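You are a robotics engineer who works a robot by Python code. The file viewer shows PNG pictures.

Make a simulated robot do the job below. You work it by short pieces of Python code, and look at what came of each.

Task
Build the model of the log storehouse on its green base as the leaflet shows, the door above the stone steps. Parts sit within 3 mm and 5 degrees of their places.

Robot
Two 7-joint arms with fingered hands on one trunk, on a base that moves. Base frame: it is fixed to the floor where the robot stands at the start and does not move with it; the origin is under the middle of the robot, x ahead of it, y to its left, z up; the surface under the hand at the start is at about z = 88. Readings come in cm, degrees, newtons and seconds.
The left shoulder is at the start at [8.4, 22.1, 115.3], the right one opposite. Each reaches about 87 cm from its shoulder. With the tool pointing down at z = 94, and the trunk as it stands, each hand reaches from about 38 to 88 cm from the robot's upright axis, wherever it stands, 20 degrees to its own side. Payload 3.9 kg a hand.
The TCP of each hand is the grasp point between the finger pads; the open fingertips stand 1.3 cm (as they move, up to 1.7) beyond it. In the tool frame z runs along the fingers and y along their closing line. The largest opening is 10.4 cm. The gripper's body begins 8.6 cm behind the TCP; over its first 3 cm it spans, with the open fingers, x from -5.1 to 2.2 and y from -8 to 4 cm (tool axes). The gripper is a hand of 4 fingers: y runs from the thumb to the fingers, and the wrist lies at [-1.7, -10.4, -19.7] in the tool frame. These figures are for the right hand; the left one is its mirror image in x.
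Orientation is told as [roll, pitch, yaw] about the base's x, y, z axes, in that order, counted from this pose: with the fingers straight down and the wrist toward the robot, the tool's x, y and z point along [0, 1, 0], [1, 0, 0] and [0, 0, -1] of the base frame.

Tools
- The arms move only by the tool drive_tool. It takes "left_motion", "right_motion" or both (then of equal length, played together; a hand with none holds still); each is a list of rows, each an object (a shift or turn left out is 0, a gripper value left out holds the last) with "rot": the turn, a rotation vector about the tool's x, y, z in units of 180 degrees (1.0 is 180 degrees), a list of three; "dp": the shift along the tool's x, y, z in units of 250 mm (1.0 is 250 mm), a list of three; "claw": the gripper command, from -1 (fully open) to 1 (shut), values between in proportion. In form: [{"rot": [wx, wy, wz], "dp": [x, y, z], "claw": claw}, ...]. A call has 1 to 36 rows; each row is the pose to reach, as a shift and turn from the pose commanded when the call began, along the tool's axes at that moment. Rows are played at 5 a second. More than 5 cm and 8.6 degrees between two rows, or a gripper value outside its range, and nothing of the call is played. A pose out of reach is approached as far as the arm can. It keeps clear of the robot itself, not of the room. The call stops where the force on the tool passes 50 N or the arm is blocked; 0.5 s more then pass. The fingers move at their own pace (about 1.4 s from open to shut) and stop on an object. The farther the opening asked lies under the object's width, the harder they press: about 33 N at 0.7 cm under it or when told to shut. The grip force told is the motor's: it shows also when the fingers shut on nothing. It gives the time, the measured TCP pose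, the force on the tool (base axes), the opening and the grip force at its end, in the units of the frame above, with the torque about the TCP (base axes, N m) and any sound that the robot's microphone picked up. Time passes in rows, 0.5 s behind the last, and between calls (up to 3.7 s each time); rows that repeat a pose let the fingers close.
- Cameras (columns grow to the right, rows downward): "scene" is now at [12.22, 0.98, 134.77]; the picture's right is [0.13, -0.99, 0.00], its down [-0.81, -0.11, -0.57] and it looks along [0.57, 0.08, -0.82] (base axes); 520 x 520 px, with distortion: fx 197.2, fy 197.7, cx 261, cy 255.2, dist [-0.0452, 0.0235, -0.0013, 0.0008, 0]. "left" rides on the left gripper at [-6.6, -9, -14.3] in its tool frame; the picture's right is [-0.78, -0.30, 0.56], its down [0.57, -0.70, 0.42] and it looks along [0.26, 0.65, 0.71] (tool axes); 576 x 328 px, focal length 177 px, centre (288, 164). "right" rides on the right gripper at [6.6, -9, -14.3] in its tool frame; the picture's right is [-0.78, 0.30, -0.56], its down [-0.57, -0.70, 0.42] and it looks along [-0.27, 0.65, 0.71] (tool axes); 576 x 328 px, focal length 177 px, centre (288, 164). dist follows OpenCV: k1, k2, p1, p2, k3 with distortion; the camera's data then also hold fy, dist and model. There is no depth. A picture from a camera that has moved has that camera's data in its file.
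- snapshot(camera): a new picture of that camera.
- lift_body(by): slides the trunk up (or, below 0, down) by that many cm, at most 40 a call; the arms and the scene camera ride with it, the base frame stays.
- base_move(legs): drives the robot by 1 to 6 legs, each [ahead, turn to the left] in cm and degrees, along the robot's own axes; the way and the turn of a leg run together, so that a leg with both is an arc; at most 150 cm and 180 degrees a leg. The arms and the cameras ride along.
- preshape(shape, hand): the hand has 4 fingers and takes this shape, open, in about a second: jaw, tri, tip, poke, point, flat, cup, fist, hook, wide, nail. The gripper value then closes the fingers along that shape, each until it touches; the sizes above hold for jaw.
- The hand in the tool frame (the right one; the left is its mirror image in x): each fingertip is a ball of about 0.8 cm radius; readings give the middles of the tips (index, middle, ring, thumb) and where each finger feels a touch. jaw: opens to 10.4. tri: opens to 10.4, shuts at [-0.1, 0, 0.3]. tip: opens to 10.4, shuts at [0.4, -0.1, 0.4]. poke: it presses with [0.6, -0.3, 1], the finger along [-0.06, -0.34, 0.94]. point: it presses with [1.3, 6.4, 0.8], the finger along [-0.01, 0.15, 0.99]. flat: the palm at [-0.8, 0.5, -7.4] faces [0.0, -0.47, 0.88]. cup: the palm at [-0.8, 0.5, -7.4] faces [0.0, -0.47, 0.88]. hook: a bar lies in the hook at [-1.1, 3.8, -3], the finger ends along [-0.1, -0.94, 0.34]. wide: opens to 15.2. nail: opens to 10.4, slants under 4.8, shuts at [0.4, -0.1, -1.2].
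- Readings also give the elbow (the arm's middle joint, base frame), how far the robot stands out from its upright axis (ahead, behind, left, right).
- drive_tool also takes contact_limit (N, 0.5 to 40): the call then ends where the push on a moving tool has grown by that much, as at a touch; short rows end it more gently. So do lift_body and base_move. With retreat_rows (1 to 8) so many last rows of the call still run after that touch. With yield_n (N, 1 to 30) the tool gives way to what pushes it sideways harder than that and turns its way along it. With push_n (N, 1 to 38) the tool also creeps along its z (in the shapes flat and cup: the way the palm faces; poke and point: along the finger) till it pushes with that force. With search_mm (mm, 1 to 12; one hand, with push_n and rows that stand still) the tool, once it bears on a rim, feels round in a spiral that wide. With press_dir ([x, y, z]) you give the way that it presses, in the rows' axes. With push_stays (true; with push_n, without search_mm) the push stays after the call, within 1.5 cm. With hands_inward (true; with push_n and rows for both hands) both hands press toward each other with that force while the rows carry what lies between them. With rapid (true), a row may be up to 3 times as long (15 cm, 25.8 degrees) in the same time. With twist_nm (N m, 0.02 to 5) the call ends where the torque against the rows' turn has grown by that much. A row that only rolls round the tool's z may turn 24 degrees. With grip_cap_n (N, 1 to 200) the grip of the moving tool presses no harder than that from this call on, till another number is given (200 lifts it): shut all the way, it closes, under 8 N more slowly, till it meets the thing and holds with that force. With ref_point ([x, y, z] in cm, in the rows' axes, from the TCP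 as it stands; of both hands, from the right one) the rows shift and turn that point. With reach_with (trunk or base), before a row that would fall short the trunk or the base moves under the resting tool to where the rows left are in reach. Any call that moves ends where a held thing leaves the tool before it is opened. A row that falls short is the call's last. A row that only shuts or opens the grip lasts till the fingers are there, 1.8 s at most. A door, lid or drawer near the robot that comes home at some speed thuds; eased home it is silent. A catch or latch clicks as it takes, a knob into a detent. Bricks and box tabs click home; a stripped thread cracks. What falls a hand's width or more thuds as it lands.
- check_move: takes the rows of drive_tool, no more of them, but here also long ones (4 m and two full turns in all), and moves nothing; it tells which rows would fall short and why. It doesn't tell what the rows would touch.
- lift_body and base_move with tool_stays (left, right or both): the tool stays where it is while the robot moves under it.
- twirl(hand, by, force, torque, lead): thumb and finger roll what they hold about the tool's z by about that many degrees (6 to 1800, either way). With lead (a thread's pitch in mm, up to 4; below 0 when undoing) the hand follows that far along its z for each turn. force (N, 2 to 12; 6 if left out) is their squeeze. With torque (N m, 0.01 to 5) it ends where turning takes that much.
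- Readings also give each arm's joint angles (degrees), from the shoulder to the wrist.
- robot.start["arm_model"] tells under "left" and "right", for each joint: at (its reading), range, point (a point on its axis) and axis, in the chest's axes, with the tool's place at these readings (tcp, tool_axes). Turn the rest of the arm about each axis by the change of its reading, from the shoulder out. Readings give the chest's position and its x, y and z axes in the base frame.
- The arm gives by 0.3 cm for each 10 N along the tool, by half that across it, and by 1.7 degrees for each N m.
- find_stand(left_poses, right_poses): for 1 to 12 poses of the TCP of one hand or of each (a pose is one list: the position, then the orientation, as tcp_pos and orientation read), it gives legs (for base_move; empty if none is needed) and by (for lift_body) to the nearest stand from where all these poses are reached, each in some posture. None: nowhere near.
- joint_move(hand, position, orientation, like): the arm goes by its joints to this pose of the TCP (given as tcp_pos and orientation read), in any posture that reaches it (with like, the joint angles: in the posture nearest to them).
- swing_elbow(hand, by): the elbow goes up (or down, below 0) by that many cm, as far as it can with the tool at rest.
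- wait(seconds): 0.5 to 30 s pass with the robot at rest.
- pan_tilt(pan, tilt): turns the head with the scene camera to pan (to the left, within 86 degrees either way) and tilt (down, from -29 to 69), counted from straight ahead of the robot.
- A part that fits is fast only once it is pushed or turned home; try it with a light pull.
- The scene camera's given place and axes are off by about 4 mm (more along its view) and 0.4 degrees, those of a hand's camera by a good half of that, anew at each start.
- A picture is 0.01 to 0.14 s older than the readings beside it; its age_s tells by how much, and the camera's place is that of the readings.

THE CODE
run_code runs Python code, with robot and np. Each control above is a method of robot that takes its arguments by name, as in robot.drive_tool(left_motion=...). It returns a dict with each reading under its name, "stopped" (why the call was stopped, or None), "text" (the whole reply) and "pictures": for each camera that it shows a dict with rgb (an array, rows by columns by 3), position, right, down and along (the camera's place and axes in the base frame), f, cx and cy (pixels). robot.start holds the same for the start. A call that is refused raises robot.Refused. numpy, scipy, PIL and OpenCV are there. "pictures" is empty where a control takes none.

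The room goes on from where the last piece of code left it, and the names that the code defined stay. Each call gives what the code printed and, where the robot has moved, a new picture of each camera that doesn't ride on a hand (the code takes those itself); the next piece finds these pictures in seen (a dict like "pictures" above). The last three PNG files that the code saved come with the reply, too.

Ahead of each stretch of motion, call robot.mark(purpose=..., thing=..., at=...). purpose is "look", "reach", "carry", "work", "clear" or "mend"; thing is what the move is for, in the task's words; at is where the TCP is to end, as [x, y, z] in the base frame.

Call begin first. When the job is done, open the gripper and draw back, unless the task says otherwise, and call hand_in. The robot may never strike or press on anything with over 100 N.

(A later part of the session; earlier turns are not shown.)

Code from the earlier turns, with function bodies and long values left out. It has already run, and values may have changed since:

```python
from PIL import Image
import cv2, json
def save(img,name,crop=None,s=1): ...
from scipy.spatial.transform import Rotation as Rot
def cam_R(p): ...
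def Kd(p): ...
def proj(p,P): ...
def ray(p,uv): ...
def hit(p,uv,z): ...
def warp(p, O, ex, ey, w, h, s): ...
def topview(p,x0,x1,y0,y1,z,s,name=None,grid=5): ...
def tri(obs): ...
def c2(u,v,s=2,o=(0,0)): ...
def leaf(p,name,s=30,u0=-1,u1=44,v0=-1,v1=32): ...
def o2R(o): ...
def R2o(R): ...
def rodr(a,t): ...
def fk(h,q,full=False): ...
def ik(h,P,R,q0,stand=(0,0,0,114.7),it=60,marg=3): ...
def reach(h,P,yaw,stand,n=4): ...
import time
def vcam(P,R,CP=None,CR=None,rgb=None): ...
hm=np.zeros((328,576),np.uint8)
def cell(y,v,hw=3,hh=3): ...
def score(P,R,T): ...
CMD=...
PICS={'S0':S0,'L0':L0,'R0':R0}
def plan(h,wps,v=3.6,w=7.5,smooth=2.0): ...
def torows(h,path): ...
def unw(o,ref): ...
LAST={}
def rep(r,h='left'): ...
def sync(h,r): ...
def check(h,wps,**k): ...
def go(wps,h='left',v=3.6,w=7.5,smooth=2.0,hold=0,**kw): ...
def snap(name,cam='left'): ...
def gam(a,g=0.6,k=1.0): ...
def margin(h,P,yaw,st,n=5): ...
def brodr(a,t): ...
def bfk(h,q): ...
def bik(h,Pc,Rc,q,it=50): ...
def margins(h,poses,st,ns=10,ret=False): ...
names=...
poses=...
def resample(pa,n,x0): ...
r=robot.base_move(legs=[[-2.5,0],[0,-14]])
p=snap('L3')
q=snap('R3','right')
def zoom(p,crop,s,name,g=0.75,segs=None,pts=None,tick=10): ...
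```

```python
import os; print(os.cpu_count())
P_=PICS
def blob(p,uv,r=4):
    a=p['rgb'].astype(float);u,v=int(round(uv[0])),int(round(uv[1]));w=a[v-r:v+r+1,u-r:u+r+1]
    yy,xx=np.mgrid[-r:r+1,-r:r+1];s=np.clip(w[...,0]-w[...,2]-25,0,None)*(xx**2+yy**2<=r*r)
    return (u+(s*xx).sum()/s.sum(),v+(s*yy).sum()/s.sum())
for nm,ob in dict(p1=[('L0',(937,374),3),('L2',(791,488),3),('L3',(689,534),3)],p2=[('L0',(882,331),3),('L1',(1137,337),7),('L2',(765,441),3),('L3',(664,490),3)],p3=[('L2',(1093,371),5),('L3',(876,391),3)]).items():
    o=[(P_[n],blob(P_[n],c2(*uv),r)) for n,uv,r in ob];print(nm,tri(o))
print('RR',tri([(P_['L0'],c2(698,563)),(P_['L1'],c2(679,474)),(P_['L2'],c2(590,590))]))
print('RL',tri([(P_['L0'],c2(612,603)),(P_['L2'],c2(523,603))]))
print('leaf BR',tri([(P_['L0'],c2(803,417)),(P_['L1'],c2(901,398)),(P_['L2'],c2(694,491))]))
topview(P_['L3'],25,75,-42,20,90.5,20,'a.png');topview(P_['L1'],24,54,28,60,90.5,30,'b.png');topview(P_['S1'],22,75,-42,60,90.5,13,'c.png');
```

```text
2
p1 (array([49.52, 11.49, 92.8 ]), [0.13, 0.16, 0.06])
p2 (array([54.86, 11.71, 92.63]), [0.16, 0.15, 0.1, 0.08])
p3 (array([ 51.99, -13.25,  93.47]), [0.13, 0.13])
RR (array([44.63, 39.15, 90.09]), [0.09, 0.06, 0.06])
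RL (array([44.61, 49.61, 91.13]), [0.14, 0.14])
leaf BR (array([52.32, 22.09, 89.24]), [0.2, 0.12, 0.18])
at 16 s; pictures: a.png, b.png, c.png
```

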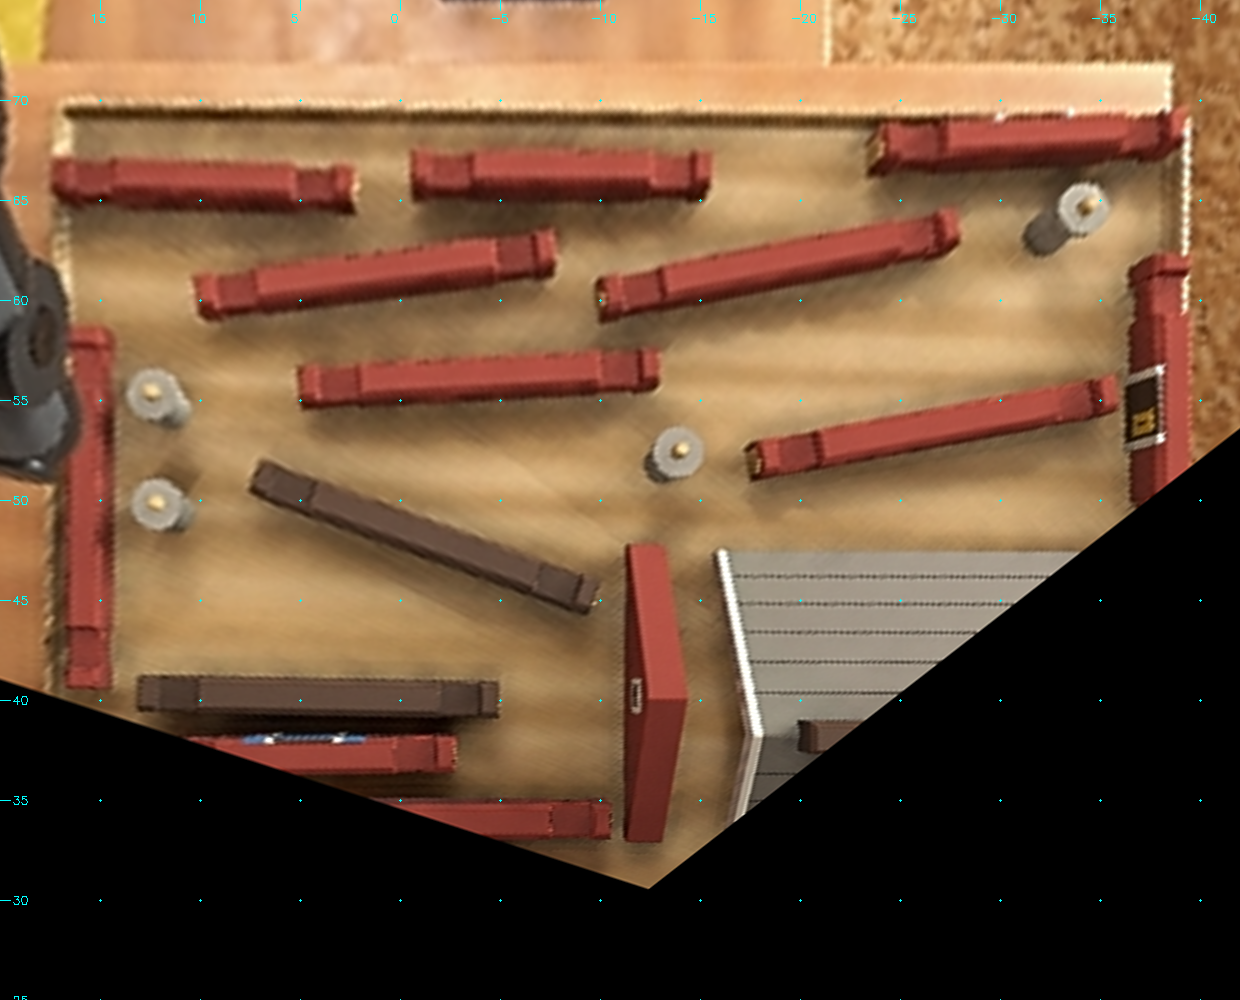

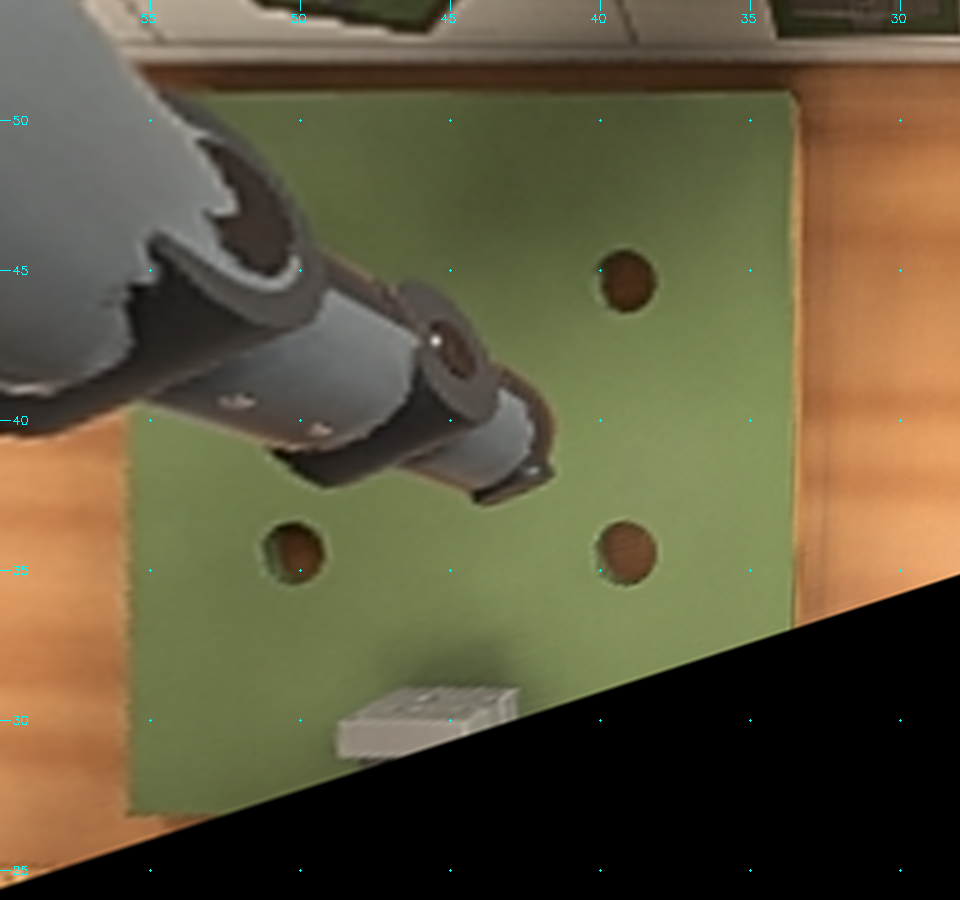

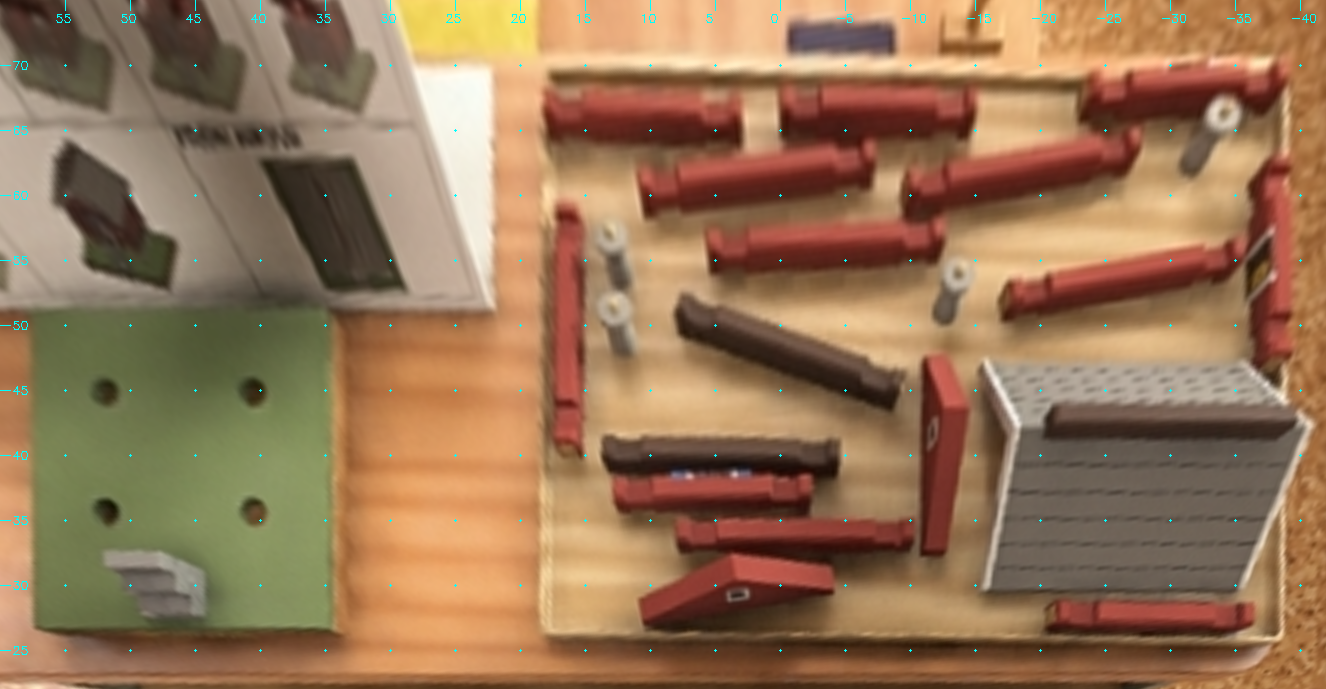

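```python
import scipy.sparse as sp
def piece(pl):
    n=np.array([p[0] for p in pl],float);d=np.array([p[1] for p in pl],float);k=np.linalg.norm(n,axis=1)
    return (n/k[:,None]).astype(np.float32),(d/k).astype(np.float32),np.array([p[2] for p in pl])
def logmodel(L,s,w,h,c,nw,nd,nc,ec,sill=False):
    def octo(): return [((0,0,1),h/2,1),((0,0,-1),h/2,2),((0,1,0),w/2,3),((0,-1,0),w/2,4),((0,1,1),w/2+h/2-c,5),((0,-1,1),w/2+h/2-c,6),((0,1,-1),w/2+h/2-c,7),((0,-1,-1),w/2+h/2-c,8)]
    def wall(sg,d):
        a=0 if sg>0 else 1
        o=[((sg,0,0),d,9+a),((sg,0,1),d+h/2-nc,11+a)]
        if not sill:o.append(((sg,0,-1),d+h/2-nc,13+a))
        return o
    out=[piece(octo()+wall(1,s-nw)+wall(-1,s-nw))]
    for sg in(1,-1):
        a=0 if sg>0 else 1
        nk=[((0,0,1),h/2-nd,15+a),((0,1,0),w/2,3),((0,-1,0),w/2,4),((sg,0,0),s+nw+.01,9),((-sg,0,0),-(s-nw)+.01,9)]
        nk+=[((0,0,-1),h/2,2),((0,1,-1),w/2+h/2-c,7),((0,-1,-1),w/2+h/2-c,8)] if sill else [((0,0,-1),h/2-nd,2)]
        out.append(piece(nk))
        out.append(piece(octo()+wall(-sg,-(s+nw))+[((sg,0,0),L/2,17+a),((sg,0,1),L/2+h/2-ec,19+a),((sg,0,-1),L/2+h/2-ec,21+a),((sg,1,0),L/2+w/2-ec,23+a),((sg,-1,0),L/2+w/2-ec,25+a)]))
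        out.append(piece([((sg,0,0),L/2+.02,27+a),((-sg,0,0),-L/2+.1,27+a),((0,1,0),w/2-.38,27+a),((0,-1,0),w/2-.38,27+a),((0,0,1),h/2-.38,27+a),((0,0,-1),h/2-.38,27+a)]))
    return out
def frustum(r0,z0,r1,z1,lab,top,cx=0,cy=0,n=20,ng=4):
    pl=[((0,0,1),z1,top),((0,0,-1),-z0,lab)];k=(r0-r1)/(z1-z0)
    for i in range(n):
        a=2*np.pi*i/n;pl.append(((np.cos(a),np.sin(a),k),r0+k*z0+cx*np.cos(a)+cy*np.sin(a),lab+(i*ng)//n))
    return piece(pl)
def box(x0,x1,y0,y1,z0,z1,l): return piece([((0,0,1),z1,l),((0,0,-1),-z0,l+1),((1,0,0),x1,l+2),((-1,0,0),-x0,l+3),((0,1,0),y1,l+4),((0,-1,0),-y0,l+5)])
def model(kind,V):
    g=lambda k:V[k]
    if kind in('long','short','sill'):
        L=g('Ls') if kind=='short' else g('Ll');s=g('ss') if kind=='short' else g('sl')
        return logmodel(L,s,g('w'),g('h'),g('c'),g('nw'),g('nd'),g('nc'),g('ec'),kind=='sill')
    if kind=='post':  # origin: centre of cap's top
        H=g('pH')
        return [frustum(g('prf'),-H,g('prf'),-H+g('phf'),1,5),frustum(g('prf'),-H+g('phf'),g('prn'),-g('pct'),6,5),frustum(g('prc'),-g('pct'),g('prc'),0,10,14),frustum(g('prp'),0,g('prp')*.7,g('php'),15,19,n=10,ng=2)]
    if kind=='base': # origin: centre of holes, top face
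        o=[box(-g('bf'),g('br'),-g('bw'),g('bw'),-0.3,0,1),box(-g('bf'),g('br'),-g('bw'),g('bw'),-g('bt'),-0.3,7)];k=13
        for sx in(1,-1):
            for sy in(1,-1): o.append(frustum(g('hr'),-.01,g('hr'),.01,k,k,sx*g('hx'),sy*g('ss'),n=16,ng=1));k+=1
        return o
    if kind=='gable': # origin: bottom centre, x along
        L,t,h0,h1=g('gL'),g('gt'),g('gh0'),g('gh1');k=(h1-h0)/(L/2)
        return [piece([((0,0,-1),0,1),((0,1,0),t/2,2),((0,-1,0),t/2,3),((1,0,0),L/2,4),((-1,0,0),L/2,5),((k,0,1),h1,6),((-k,0,1),h1,7)])]
def cast(pcs,o,D):
    N=len(D);T=np.full(N,np.inf,np.float32);Lb=np.zeros(N,np.int32);o=o.astype(np.float32);DT=np.ascontiguousarray(D.T)
    with np.errstate(divide='ignore',invalid='ignore'):
        for n,d,lab in pcs:
            num=d-n@o;fr=num<0
            if not fr.any():continue
            s=(n@DT)/num[:,None]   # 1/t
            sf=s[fr];si=sf.min(0);so=s[~fr].max(0) if (~fr).any() else np.zeros(N)
            ok=(si>0)&(si>so);idx=np.nonzero(ok)[0];t=1/si[idx];b=t<T[idx];idx=idx[b]
            T[idx]=t[b];Lb[idx]=lab[fr][sf[:,idx].argmin(0)]
    return T,Lb
V={};PRI={}   # values, priors (mean,sigma)
def par(k,v,s): V[k]=float(v);PRI[k]=(float(v),s)
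for k,v in dict(Ll=18,Ls=14.8,sl=7.1,ss=5.5,w=2.0,h=2.2,c=.35,nw=1.1,nd=.55,nc=.25,ec=.25,pH=4.0,prf=.95,phf=1.0,prn=.65,pct=.3,prc=1.2,prp=.35,php=.5,bf=13.2,br=10.9,bw=11,bt=1.6,hr=1.05,hx=4.55,gL=14.8,gt=1.8,gh0=.5,gh1=5.5).items():par(k,v,.5)
SHAPE=dict(long=['Ll','sl','w','h','c','nw','nd','nc','ec'],short=['Ls','ss','w','h','c','nw','nd','nc','ec'],post=['pH','prf','phf','prn','pct','prc','prp','php'],base=['bf','br','bw','hr','hx','ss'],gable=['gL','gt','gh0','gh1']);SHAPE['sill']=SHAPE['long']
par('zt',88.8,1.0)
OBJ={}
def addobj(n,kind,x,y,yaw,z=None):
    OBJ[n]=dict(kind=kind,tray=z is None)
    par(n+'.x',x,2);par(n+'.y',y,2);par(n+'.a',yaw,10);par(n+'.z',0 if z is None else z,.01 if z is None else 2);par(n+'.r',0,.01);par(n+'.p',0,.01)
def opose(n,V):
    o=OBJ[n];z=V[n+'.z']
    if o['tray']: z+=V['zt']+{'post':V['pH'],'gable':0,'roof':0}.get(o['kind'],V['h']/2)
    return Rot.from_euler('xyz',[V[n+'.r'],V[n+'.p'],V[n+'.a']],degrees=True).as_matrix(),np.array([V[n+'.x'],V[n+'.y'],z])
def camname(pn): return {'S':'scene','R':'right'}.get(pn[0],'left')
for c_,(sp_,sa) in dict(left=(.25,.25),right=(.25,.25),scene=(.6,.5)).items():
    for i in range(6):par('%s.%d'%(c_,i),0,sp_ if i<3 else sa)
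    par(c_+'.f',0,.3)
def regpic(pn):
    for i in range(6):
        if '%s.%d'%(pn,i) not in V: par('%s.%d'%(pn,i),0,.05 if i<3 else .08)
def cam(pn,V=V):
    p=PICS[pn];c=camname(pn);regpic(pn);A=cam_R(p);u,_,v=np.linalg.svd(A);A=u@v
    d=np.array([V['%s.%d'%(c,i)]+V.get('%s.%d'%(pn,i),0) for i in range(6)])
    pos=p['position']+d[:3]@A;A=Rot.from_rotvec(np.radians(d[3:])).as_matrix().T@A
    q=dict(p);q.update(position=pos,right=A[0],down=A[1],along=A[2],cx=p['cx']-.5,cy=p['cy']-.5,f=p['f']+V[c+'.f'])
    if 'fy' in p:q['fy']=p['fy']+V[c+'.f']
    return q
def fray(p,uv):
    if 'dist' in p and np.any(p['dist']):return ray(p,uv).astype(np.float32)
    return (np.c_[(uv[:,0]-p['cx'])/p['f'],(uv[:,1]-p['cy'])/p['f'],np.ones(len(uv))]@cam_R(p)).astype(np.float32)
def bbox_pts(kind,V):
    if kind in('long','sill','short'):L=V['Ls' if kind=='short' else 'Ll'];e=[(-L/2,L/2),(-V['w']/2,V['w']/2),(-V['h']/2,V['h']/2)]
    elif kind=='post':e=[(-1.3,1.3),(-1.3,1.3),(-V['pH'],.7)]
    elif kind=='base':e=[(-V['bf'],V['br']),(-V['bw'],V['bw']),(-V['bt'],0)]
    elif kind=='gable':e=[(-V['gL']/2,V['gL']/2),(-1,1),(0,V['gh1'])]
    elif kind=='roof':e=[(-11,11),(-11,11),(0,10)]
    return np.array([[x,y,z] for x in np.linspace(*e[0],5) for y in e[1] for z in e[2]])
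def roi(c,n,m=5):
    R,t=opose(n,V);W=bbox_pts(OBJ[n]['kind'],V)@R.T+t;d=(W-c['position'])@c['along'];W=W[d>2]
    if len(W)<4:return None
    uv=proj(c,W);H,Wd=c['rgb'].shape[:2]
    b=[max(0,int(uv[:,0].min()-m)),max(0,int(uv[:,1].min()-m)),min(Wd,int(uv[:,0].max()+m+1)),min(H,int(uv[:,1].max()+m+1))]
    return b if b[2]-b[0]>4 and b[3]-b[1]>4 else None
g5=np.array([[i,j] for i in range(-2,3) for j in range(-2,3) if abs(i)+abs(j)<4],float)*.8@rodr([0,0,1],.46)[:2,:2];w5=np.exp(-(g5**2).sum(1)/2);w5/=w5.sum();gk=(g5*w5[:,None])/((g5[:,0]**2*w5).sum())
PSF=dict(left=.5,right=1.1,scene=.6);MASK={}
def castobj(n,c,D,V=V,pcs=None):
    R,t=opose(n,V);return cast(pcs or model(OBJ[n]['kind'],V),R.T@(c['position']-t),D@R.astype(np.float32))
def term(pn,n,free,blur=0,others=None,dbg=False):
    c=cam(pn);b=roi(c,n,5+int(2*blur))
    if b is None:return None
    img=c['rgb'].astype(np.float32)
    if blur:img=cv2.GaussianBlur(img,(0,0),blur)
    sg=np.hypot(PSF[camname(pn)],blur);img=img[b[1]:b[3],b[0]:b[2]];H,W=img.shape[:2]
    yy,xx=np.mgrid[b[1]:b[3],b[0]:b[2]];uv=np.c_[xx.ravel(),yy.ravel()].astype(float);D=fray(c,uv)
    T,Lb=castobj(n,c,D);Lb=Lb.reshape(H,W);own=Lb>0
    if own.sum()<15:return None
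    mk=MASK.get(pn);mk=np.zeros((H,W),bool) if mk is None else mk[b[1]:b[3],b[0]:b[2]]>0
    oth=np.zeros(H*W,bool);front=np.zeros(H*W,bool);nb=[]
    for m in (OBJ if others is None else others):
        if m==n or OBJ[m].get('off') or OBJ[m]['kind']=='base':continue
        b2=roi(c,m,2)
        if b2 is None or b2[0]>=b[2] or b2[2]<=b[0] or b2[1]>=b[3] or b2[3]<=b[1]:continue
        T2,_=castobj(m,c,D);h2=np.isfinite(T2)
        if h2.any(): oth|=h2;nb.append(m)
    oth=oth.reshape(H,W);ker=lambda r:cv2.getStructuringElement(cv2.MORPH_ELLIPSE,(2*r+1,2*r+1));dil=lambda a,r:cv2.dilate(a.astype(np.uint8),ker(r))>0
    r1=int(np.ceil(1.6*sg+.3));mk=dil(mk,r1)
    pure=(~dil(own|oth,r1)&~mk).astype(np.float32)
    nc=lambda s:(cv2.GaussianBlur(img*pure[...,None],(0,0),s),cv2.GaussianBlur(pure,(0,0),s)[...,None])
    a1,b1=nc(1.2+blur);a2,b2=nc(5+blur);bg=(a1+.01*a2+1e-6*img)/(b1+.01*b2+1e-6)
    L8=Lb.astype(np.uint8);edge=cv2.dilate(L8,ker(1))!=cv2.erode(L8,ker(1))
    sel=dil(edge,r1)&~mk;idx=np.nonzero(sel.ravel())[0]
    if len(idx)<30:return None
    wt0=1.
    if len(idx)>2500:wt0=len(idx)/2500;idx=np.sort(np.random.default_rng(1).choice(idx,2500,replace=False))
    M=len(g5);Ds=fray(c,(uv[idx][:,None]+g5*sg).reshape(-1,2));T,Lb=castobj(n,c,Ds)
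    To=np.full(len(Ds),np.inf,np.float32);Lo=np.zeros(len(Ds),np.int32)
    for k,m in enumerate(nb):
        T2,L2=castobj(m,c,Ds);bb=T2<To;To[bb]=T2[bb];Lo[bb]=L2[bb]+40*(k+1)
    LL=np.where(To<T,Lo,Lb).reshape(-1,M);N=len(idx);I=img.reshape(-1,3)[idx];B=bg.reshape(-1,3)[idx];nl_=40*(len(nb)+1)
    C=sp.coo_matrix((np.tile(w5,N),(np.repeat(np.arange(N),M),LL.ravel())),shape=(N,nl_)).toarray();y=I-C[:,:1]*B;A=C[:,1:];us=A.sum(0)>0;A=A[:,us]
    mean=np.median(img[own],0);wt=np.ones(N)
    for _ in range(3):
        Aw=A*wt[:,None];cl=mean+np.linalg.solve(Aw.T@A+.15*np.eye(A.shape[1]),Aw.T@(y-A.sum(1,keepdims=True)*mean));res=y-A@cl
        e=np.linalg.norm(res,axis=1);sc=max(14,2*np.median(e));wt=1/(1+(e/sc)**2)
    col=np.tile(mean,(nl_,1));col[1:][us]=cl
    def synth(LL): return np.where((LL==0)[...,None],B[:,None],col[LL])
    S=synth(LL);G=np.einsum('nmc,mk->nck',S,gk)/sg
    Tm=np.where(To<T,np.inf,T).reshape(-1,M);km=Tm.argmin(1);tm=Tm[np.arange(N),km];has=np.isfinite(tm)&~(To.reshape(-1,M).min(1)<tm)
    X=c['position']+Ds.reshape(N,M,3)[np.arange(N),km]*np.where(has,tm,20)[:,None];R,t=opose(n,V);Xo=(X-t)@R;u0=proj(c,X)
    keys=[];J=[];kind=OBJ[n]['kind'];cn=camname(pn)
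    for k in free:
        pre=k.split('.')[0]
        if k in SHAPE[kind]:
            dl=.25*sg*np.median(tm[has])/c['f']*2;V2=dict(V);o=[]
            for s_ in(1,-1):
                V2[k]=V[k]+s_*dl;T2,L2=castobj(n,c,Ds,V2);o.append(np.einsum('nmc,m->nc',synth(np.where(To<T2,Lo,L2).reshape(-1,M)),w5))
            J.append((o[0]-o[1])/(2*dl));keys.append(k)
        elif pre in(n,pn,cn) or (OBJ[n]['tray'] and k=='zt'):
            V2=dict(V);V2[k]+=.01;R2,t2=opose(n,V2);du=(proj(cam(pn,V2) if pre in(pn,cn) else c,Xo@R2.T+t2)-u0)/.01
            J.append(-np.einsum('nck,nk->nc',G,du)*has[:,None]);keys.append(k)
    sw=np.sqrt(wt*wt0)[:,None]/(40.*max(1,sg/.5)**.5)
    Jm=np.stack([(j*sw).ravel() for j in J],1) if J else np.zeros((3*N,0));r=(res*sw).ravel()
    return keys,Jm.T@Jm,Jm.T@r,float(np.sqrt((wt*e*e).sum()/wt.sum()))
def fit(terms,free,blurs=(1.5,.8,0,0),others=None,vb=True,gain=1.2):
    ix={k:i for i,k in enumerate(free)}
    for bl in blurs:
        H=np.diag([1/PRI[k][1]**2 for k in free]);g=np.array([(PRI[k][0]-V[k])/PRI[k][1]**2 for k in free]);es=[]
        for pn,n in terms:
            o=term(pn,n,free,bl,others)
            if o is None:continue
            ii=[ix[k] for k in o[0]];H[np.ix_(ii,ii)]+=o[1];g[ii]+=o[2];es.append(o[3])
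        d=np.linalg.solve(H,g)*gain
        for k in free:V[k]+=d[ix[k]]
        if vb:print('blur',bl,'err %.1f'%np.mean(es),'n',len(es),'max step %.3f'%np.abs(d).max(),free[int(np.abs(d).argmax())])
    return dict(zip(free,np.sqrt(np.diag(np.linalg.inv(H)))))
def overlay(pn,names,crop=None,s=6,name='a.png',g=.75):
    c=cam(pn)
    if crop is None:
        bs=np.array([b for b in(roi(c,n,8) for n in names) if b is not None]);crop=(bs[:,0].min(),bs[:,1].min(),bs[:,2].max(),bs[:,3].max())
        s=int(max(2,min(12,1300/(crop[2]-crop[0]),1000/(crop[3]-crop[1]))))
    crop=tuple(int(x) for x in crop);a=zoom(c,crop,s,None,g,tick=20);H,W=a.shape[:2]
    T=np.full((H,W),np.inf,np.float32);Lb=np.zeros((H,W),np.int32)
    for k,n in enumerate(names):
        b=roi(c,n,2)
        if b is None:continue
        j0,j1,i0,i1=max(0,(b[0]-crop[0])*s),min(W,(b[2]-crop[0])*s),max(0,(b[1]-crop[1])*s),min(H,(b[3]-crop[1])*s)
        if j1<=j0 or i1<=i0:continue
        ii,jj=np.mgrid[i0:i1,j0:j1];uv=np.c_[(jj.ravel()+1)/s-.5+crop[0],(ii.ravel()+1)/s-.5+crop[1]]
        t,l=castobj(n,c,fray(c,uv));t=t.reshape(ii.shape);l=l.reshape(ii.shape);bb=t<T[i0:i1,j0:j1]
        T[i0:i1,j0:j1][bb]=t[bb];Lb[i0:i1,j0:j1][bb]=l[bb]+40*k
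    e=(Lb!=np.roll(Lb,1,0))|(Lb!=np.roll(Lb,1,1));a[e]=(.35*a[e]+.65*np.array([0,255,255])).astype(np.uint8)
    if name:Image.fromarray(a).save(name)
    return a
for n,k,x,y,a in [('sill1','sill',48.1,-1.3,70),('sill2','sill',40.2,4.1,90),('lA','long',49.6,15.3,0),('lB','long',61.0,1.3,-82.5),('lC','long',55.9,-4,-87),('lD','long',61.5,-18.7,-79),('lE','long',53.5,-26.3,-79),('lF','long',34.1,-1.4,90),
 ('sA','short',65.4,9.7,88.5),('sB','short',65.9,-8,90),('d1','short',67.2,-31,-87),('d2','short',54.3,-37.3,0),('d3','short',37.3,4.7,90),('sC','short',27.5,-28.6,90),
 ('p1','post',49.5,11.5,0),('p2','post',54.9,11.7,0),('p3','post',52,-13.2,0),('p4','post',63.4,-32.4,0),('g1','gable',27.6,3.2,90),('g2','gable',40.3,-12.6,0)]: addobj(n,k,x,y,a)
addobj('base','base',40.1,44.7,0,90.5)
for n in('L0','L1','L2','L3'):MASK[n]=hm
ALL=list(OBJ)
overlay('L3',ALL,(290,70,576,328),4,'a.png');overlay('L1',ALL,(240,90,576,328),4,'b.png');
t=time.time();print(term('L2','lC',['lC.x','lC.y','lC.a'])[3],time.time()-t)
```

```text
18.479993674805907 0.13210344314575195
at 16 s; pictures: a.png, b.png
```

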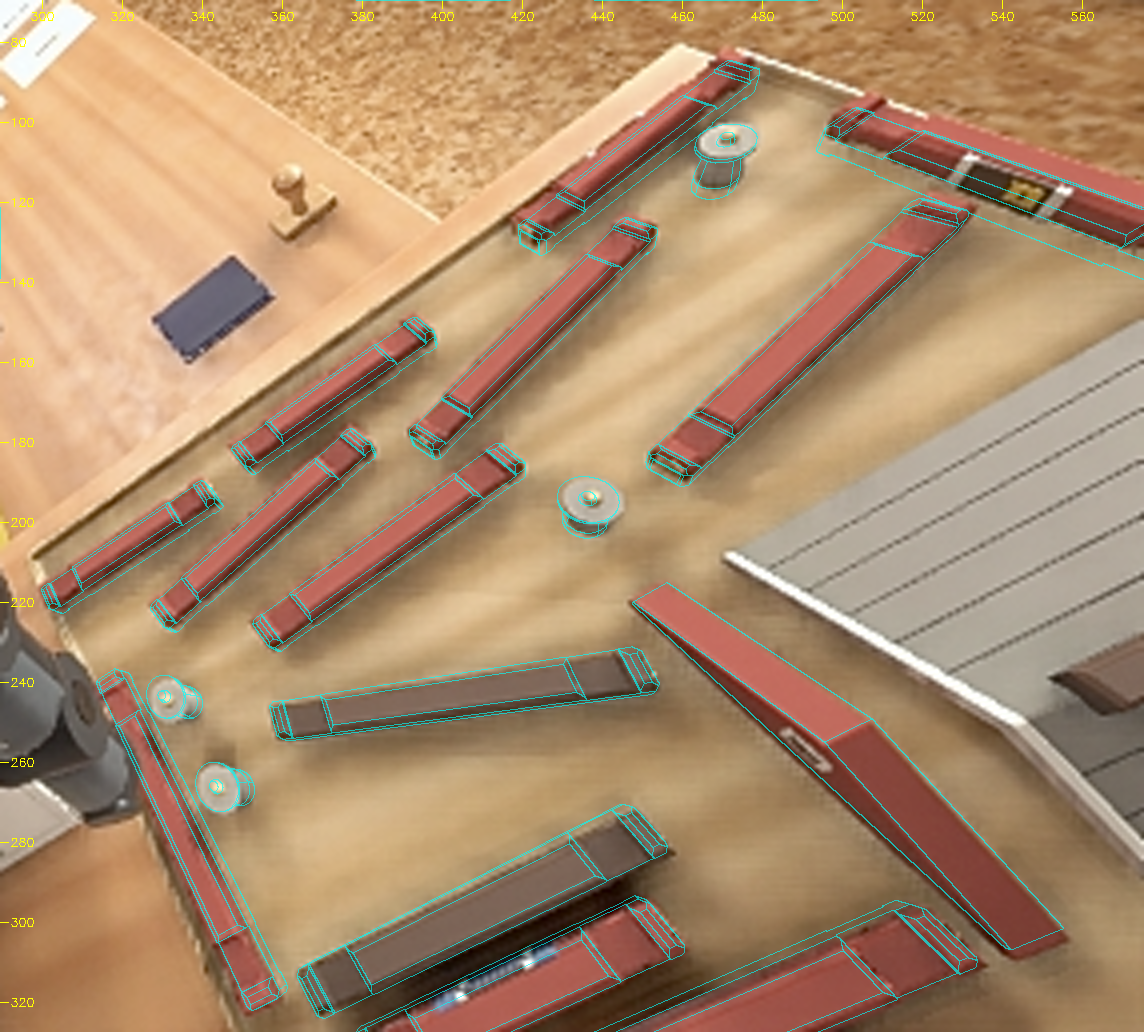

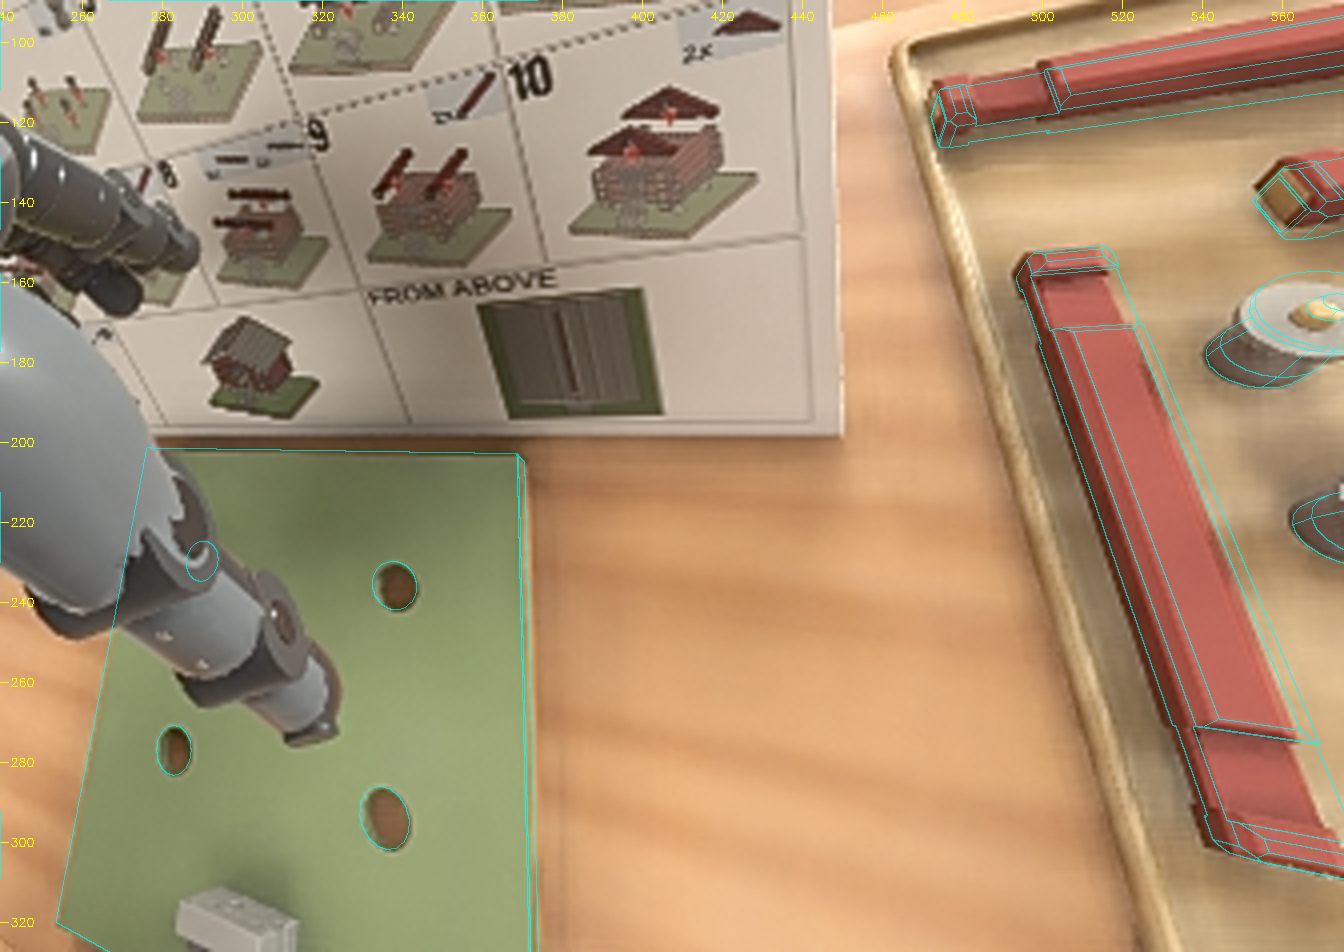

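```python
V['d2.y']=-37.9;V['d1.x']=67.6;V['lF.x']=33.9;V['sA.x']=65.8;V['w']=1.85;V['h']=2.0;V['zt']=89;V['pH']=3.7
for n in('R0','R1','R2','R3'):MASK[n]=hm[:,::-1]
for n in('L0','L1','L2','L3','R0','R1','R2','R3','S1','S2','S3'):regpic(n)
mk=np.zeros((520,520),np.uint8);mk[360:]=1
xya=lambda ns:[n+s for n in ns for s in(('.x','.y') if OBJ[n]['kind']=='post' else('.x','.y','.a'))]
pp=lambda ns:['%s.%d'%(n,i) for n in ns for i in range(6)]
LP=['L0','L1','L2','L3']
objs=[n for n in ALL if n not in('sC','g1')]
terms=[(pn,n) for pn in LP for n in objs if not(n=='base' and pn=='L3')]
t=time.time()
fit(terms,xya(objs)+['zt','base.z']+pp(LP),blurs=(2,1.5,1))
print(time.time()-t)
```

```text
blur 2 err 13.0 n 53 max step 0.710 d3.a
blur 1.5 err 12.1 n 53 max step 0.297 base.a
blur 1 err 13.1 n 53 max step 0.166 sill2.a
13.128308296203613
at 16 s; pictures: none, as the robot has not moved
```

```python
SH=sorted(set(sum([SHAPE[k] for k in('long','short','post','base','gable')],[])))
t=time.time()
sd=fit(terms,xya(objs)+['zt','base.z']+pp(LP+['left'])+SH,blurs=(.8,.4,0,0))
print(time.time()-t)
print({k:(round(V[k],2),round(sd[k],3)) for k in SH+['zt','base.z']+pp(['left'])})
for n in LP:print(n,np.array([V[k] for k in pp([n])]))
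```

```text
blur 0.8 err 12.3 n 53 max step 0.258 lA.y
blur 0.4 err 13.8 n 53 max step 0.127 gh0
blur 0 err 13.4 n 53 max step 0.087 base.z
blur 0 err 12.9 n 53 max step 0.079 base.z
55.10010242462158
{'Ll': (np.float64(17.97), np.float64(0.018)), 'Ls': (np.float64(14.91), np.float64(0.019)), 'bf': (np.float64(13.33), np.float64(0.067)), 'br': (np.float64(10.72), np.float64(0.022)), 'bw': (np.float64(10.93), np.float64(0.019)), 'c': (np.float64(0.31), np.float64(0.003)), 'ec': (np.float64(0.22), np.float64(0.008)), 'gL': (np.float64(15.0), np.float64(0.045)), 'gh0': (np.float64(0.93), np.float64(0.046)), 'gh1': (np.float64(5.45), np.float64(0.052)), 'gt': (np.float64(1.81), np.float64(0.016)), 'h': (np.float64(2.08), np.float64(0.006)), 'hr': (np.float64(1.02), np.float64(0.01)), 'hx': (np.float64(4.58), np.float64(0.016)), 'nc': (np.float64(0.26), np.float64(0.008)), 'nd': (np.float64(0.54), np.float64(0.009)), 'nw': (np.float64(0.99), np.float64(0.007)), 'pH': (np.float64(3.47), np.float64(0.021)), 'pct': (np.float64(0.2), np.float64(0.023)), 'phf': (np.float64(0.81), np.float64(0.059)), 'php': (np.float64(0.57), np.float64(0.029)), 'prc': (np.float64(1.18), np.float64(0.006)), 'prf': (np.float64(0.99), np.float64(0.008)), 'prn': (np.float64(0.79), np.float64(0.089)), 'prp': (np.float64(0.39), np.float64(0.009)), 'sl': (np.float64(7.03), np.float64(0.009)), 'ss': (np.float64(5.5), np.float64(0.008)), 'w': (np.float64(1.82), np.float64(0.004)), 'zt': (np.float64(89.26), np.float64(0.245)), 'base.z': (np.float64(90.25), np.float64(0.249)), 'left.0': (np.float64(-0.24), np.float64(0.168)), 'left.1': (np.float64(0.11), np.float64(0.15)), 'left.2': (np.float64(0.15), np.float64(0.189)), 'left.3': (np.float64(-0.08), np.float64(0.097)), 'left.4': (np.float64(0.08), np.float64(0.093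)), 'left.5': (np.float64(-0.07), np.float64(0.113))}
L0 [ 0.05 -0.    0.08 -0.   -0.06 -0.05]
L1 [-0.01 -0.02 -0.05  0.06  0.15  0.01]
L2 [-0.06  0.08  0.   -0.03 -0.03  0.04]
L3 [ 0.01 -0.05 -0.03 -0.03 -0.05 -0.  ]
at 16 s; pictures: none, as the robot has not moved
```

```python
RP=['R0','R1','R2','R3'];SP=['S1','S2']
T_r=[(pn,n) for pn in RP for n in ALL if n!='base'];T_s=[('S1',n) for n in ALL]+[('S2',n) for n in ALL]
t=time.time()
fit(T_r+T_s,xya(['sC','g1'])+pp(RP+SP+['right','scene']),blurs=(2,1.5,1))
sd=fit(terms+T_r+T_s,xya(ALL)+['zt','base.z']+pp(LP+RP+SP+['left','right','scene']),blurs=(.5,0,0))
print(time.time()-t)
print({k:(round(float(V[k]),2),round(float(sd[k]),2)) for k in ['zt','base.z']+pp(['left','right','scene'])})
for n in ALL:print(n,opose(n,V)[1],round(V[n+'.a'],1))
overlay('L3',ALL,(290,70,576,328),4,'a.png');overlay('L1',ALL,(440,90,576,328),5,'b.png');overlay('S1',ALL,(40,180,450,345),3,'c.png');
```

```text
blur 2 err 14.4 n 97 max step 1.167 g1.a
blur 1.5 err 14.8 n 98 max step 1.205 g1.a
blur 1 err 14.9 n 98 max step 0.604 g1.a
blur 0.5 err 13.6 n 151 max step 0.131 sA.a
blur 0 err 13.8 n 151 max step 0.210 g1.a
blur 0 err 13.5 n 151 max step 0.214 g1.a
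48.87809181213379
{'zt': (89.16, 0.17), 'base.z': (90.22, 0.17), 'left.0': (-0.3, 0.12), 'left.1': (0.05, 0.11), 'left.2': (0.24, 0.13), 'left.3': (-0.06, 0.07), 'left.4': (0.22, 0.07), 'left.5': (0.01, 0.08), 'right.0': (0.01, 0.12), 'right.1': (0.01, 0.12), 'right.2': (-0.09, 0.14), 'right.3': (0.17, 0.07), 'right.4': (0.01, 0.06), 'right.5': (-0.07, 0.08), 'scene.0': (0.29, 0.09), 'scene.1': (-0.12, 0.12), 'scene.2': (0.36, 0.15), 'scene.3': (-0.02, 0.06), 'scene.4': (-0.02, 0.08), 'scene.5': (0.08, 0.09)}
sill1 [48.14 -1.04 90.2 ] 70.4
sill2 [40.21  4.24 90.2 ] 89.0
lA [49.53 15.7  90.2 ] -0.5
lB [61.18  1.43 90.2 ] -82.8
lC [56.07 -3.76 90.2 ] -86.9
lD [ 61.68 -18.58  90.2 ] -79.1
lE [ 53.57 -26.28  90.2 ] -79.4
lF [34.02 -1.34 90.2 ] 90.2
sA [65.67  9.89 90.2 ] 88.4
sB [66.17 -7.83 90.2 ] 90.0
d1 [ 67.85 -30.98  90.2 ] -87.1
d2 [ 54.59 -37.9   90.2 ] 0.5
d3 [37.3   4.95 90.2 ] 90.7
sC [ 27.72 -28.48  90.2 ] 89.5
p1 [49.48 11.77 92.63] 0.0
p2 [54.73 11.98 92.63] 0.0
p3 [ 51.96 -13.18  92.63] 0.0
p4 [ 63.55 -32.56  92.63] 0.0
g1 [28.27  3.23 89.16] 93.5
g2 [ 40.3  -12.21  89.16] -0.7
base [40.12 44.82 90.22] -0.5
at 16 s; pictures: a.png, b.png, c.png
```

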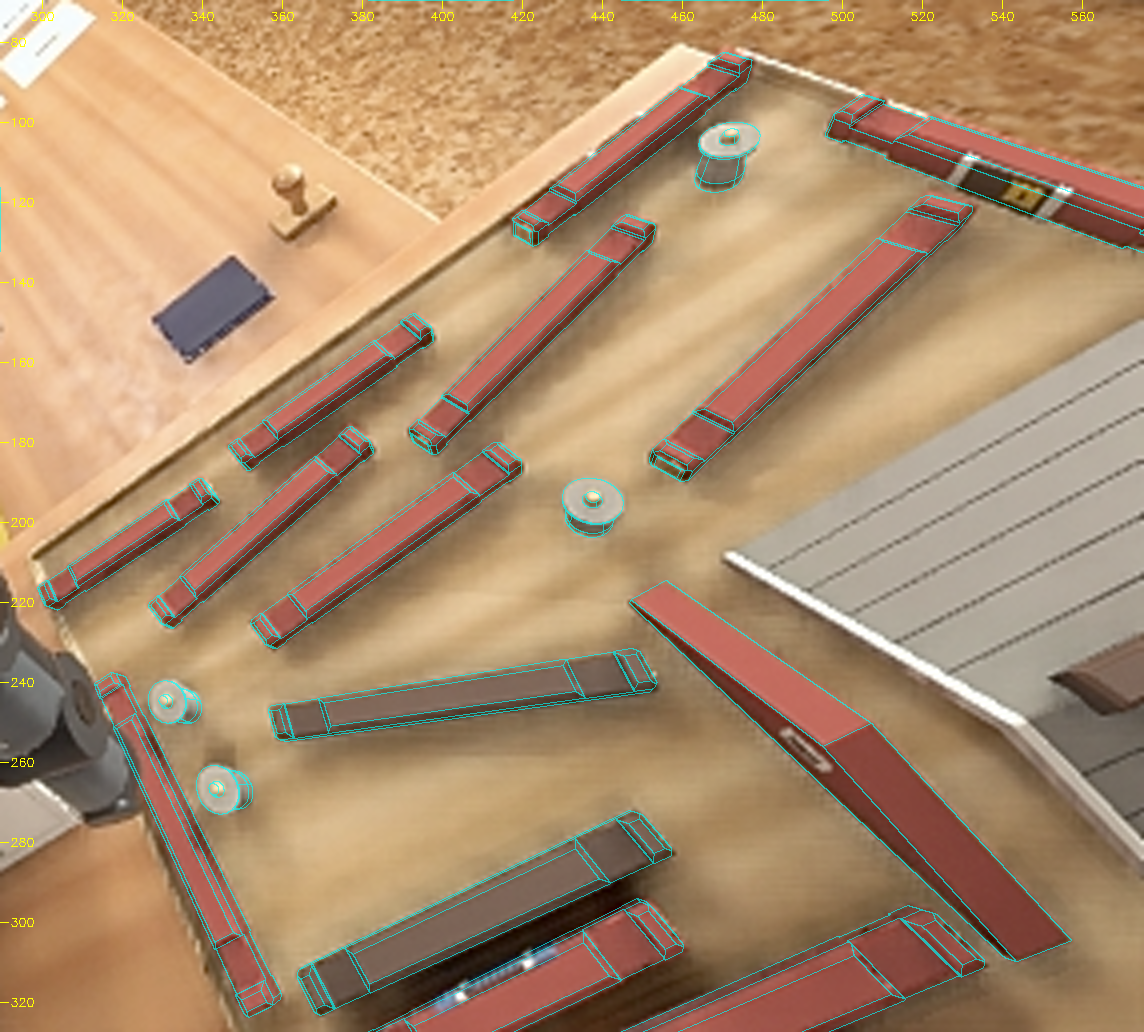

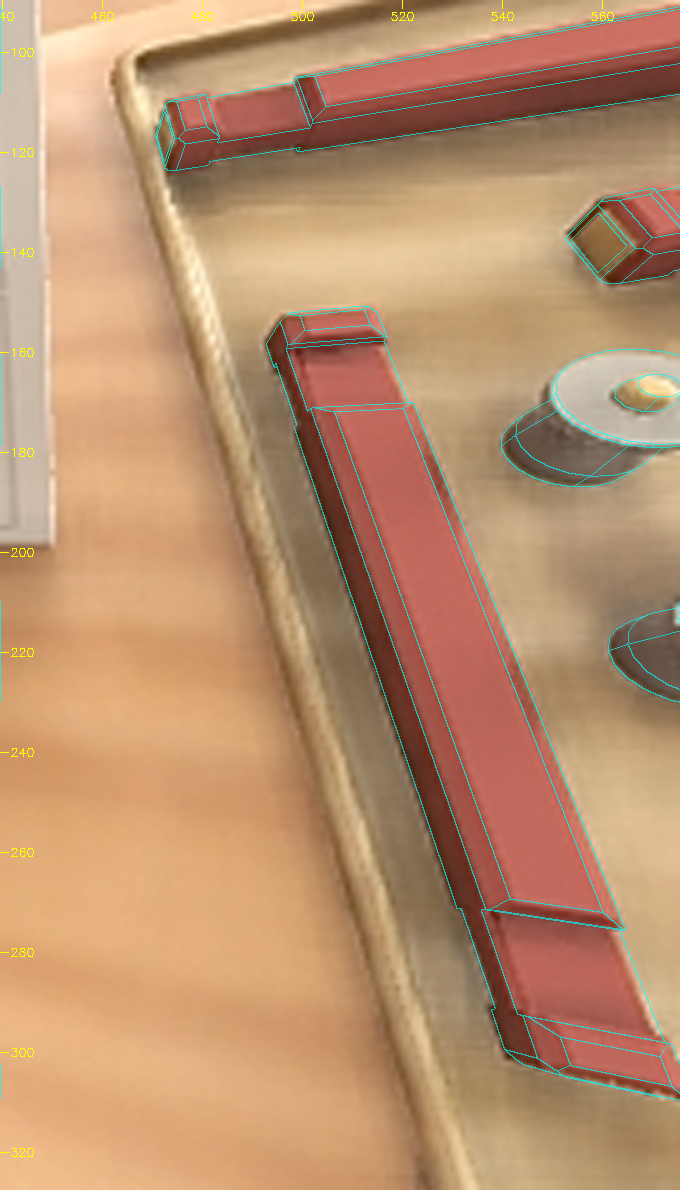

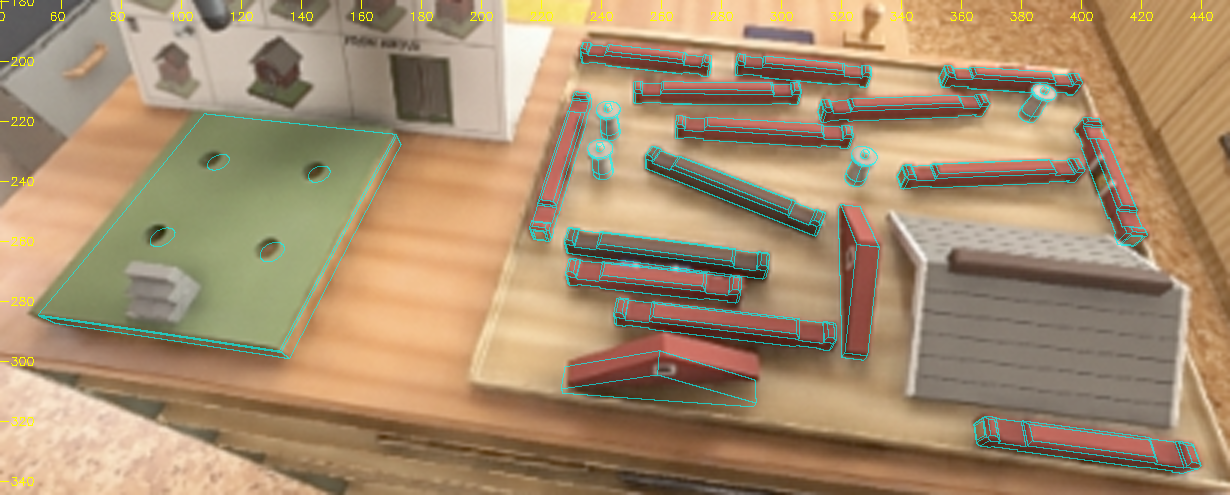

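```python
V['g1.x']=29.3;V['g1.y']=3.2;V['g1.a']=98
fit([('S1','g1'),('S2','g1')],xya(['g1']),blurs=(2,1.5,1,.5,0,0),vb=False);print([V[k] for k in xya(['g1'])])
robot.mark(purpose='reach',thing='first stone post',at=[49.5,11.8,91.8])
r=robot.preshape(shape='tri',hand='left');rep(r);print(r['left_fingertips'])
p=snap('L4');save(p['rgb'],'a.png',None,2);overlay('S1',['g1','lF'],name='b.png');
```

```text
[np.float64(29.660342284481185), np.float64(3.1310668092628475), np.float64(99.58277722779671)]
t 16.7 stop: None | P [52.2, 3.79, 124.04] o [-0.1, -0.1, -3.9] | cmd [ 52.29   3.84 123.96] [-0.1 -0.1 -3.9] | F [-0.1, 0.1, -0.4] w 10.41 gf 0.0 q [14, 77, 16, 136, 63, -110, 68] chest z 127.89
    stops so far 1
[[-1.3, 5.92, 0.29], [1.07, 5.95, 0.38], [2.93, -0.82, -4.84], [-0.03, -5.95, 0.14]]
at 17 s; pictures: scene, a.png, b.png
```

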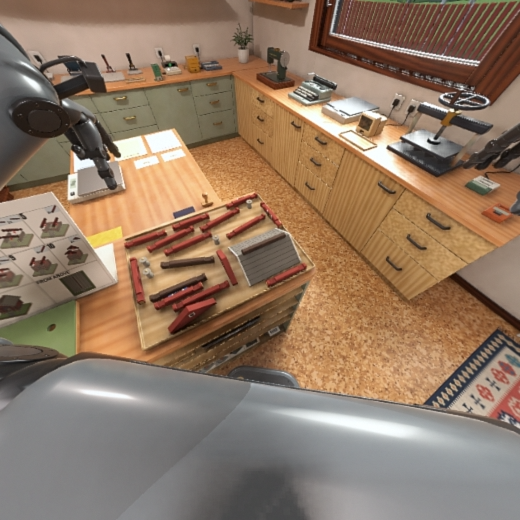

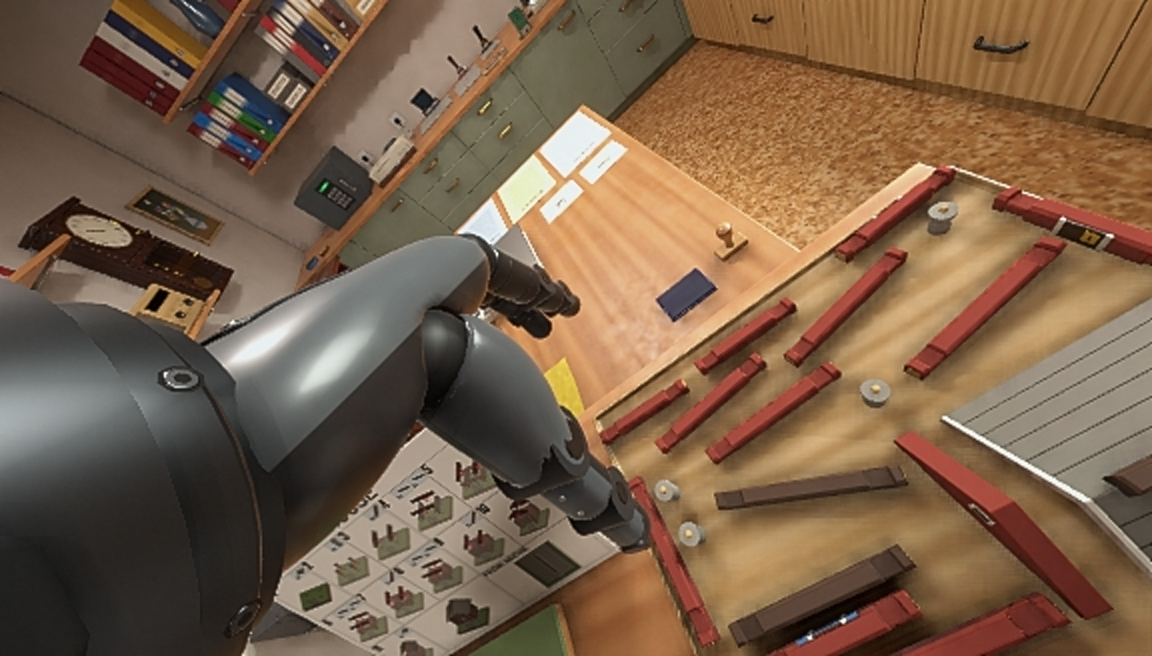

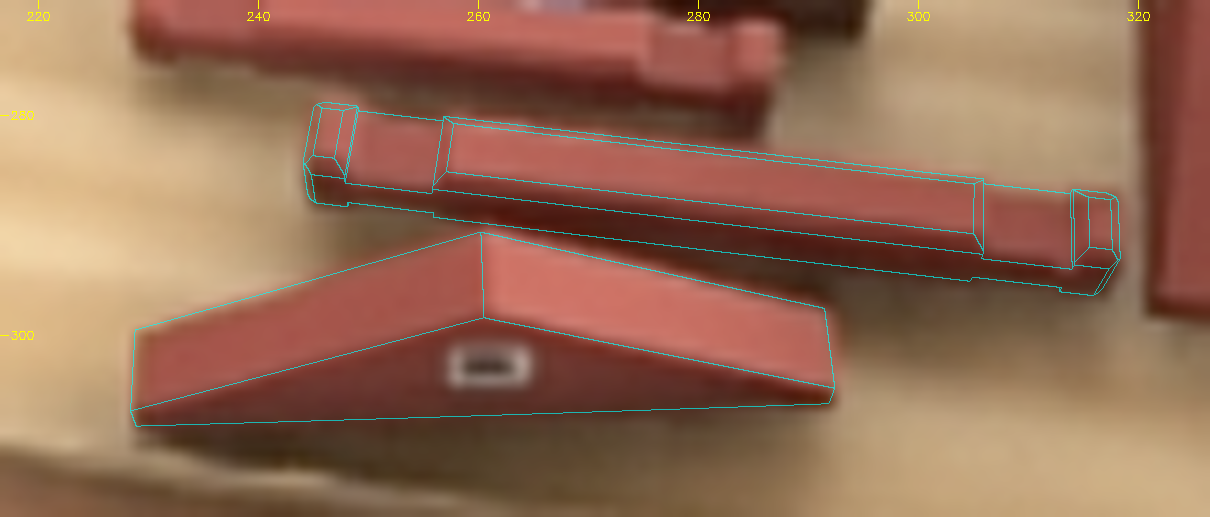

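```python
CMD['left']['P']=np.array([52.24,3.81,124.0]);CMD['left']['o']=np.array([-.03,-.05,-3.9])
def claw(w): return 1-w/5.2
wps=[dict(P=[49.5,11.75,102],o=[0,0,0],c=claw(4.0)),dict(P=[49.5,11.75,96.5],v=2.5)]
check('left',wps+[dict(P=[49.5,11.75,91.8])])
r=go(wps);print(r['left_fingertips'])
p=snap('L5');save(p['rgb'],'a.png',None,2)
overlay('L5',ALL,(220,130,420,300),6,'b.png');
```

```text
13 rows: every row is in reach
left fingertips at the last pose, as now bent (base frame): [[55.4, 10.6, 91.6], [55.5, 12.9, 91.5], [48.7, 14.8, 96.8], [43.5, 11.8, 91.8]]
t 19.6 stop: None | P [49.59, 11.72, 96.57] o [-0.1, 0.2, 0.3] | cmd [49.5  11.75 96.5 ] [0. 0. 0.] | F [0.1, -1.3, -0.2] w 3.91 gf 0.1 q [-26, 35, 6, 137, 10, -83, 49] chest z 127.82
    left joints allow a turn about the tool's z of [250.0, -80.0]
    stops so far 1
[[-0.85, 2.91, 0.36], [1.06, 2.74, 0.42], [3.01, -0.75, -5.41], [0.07, -2.9, 0.34]]
at 20 s; pictures: scene, a.png, b.png
```

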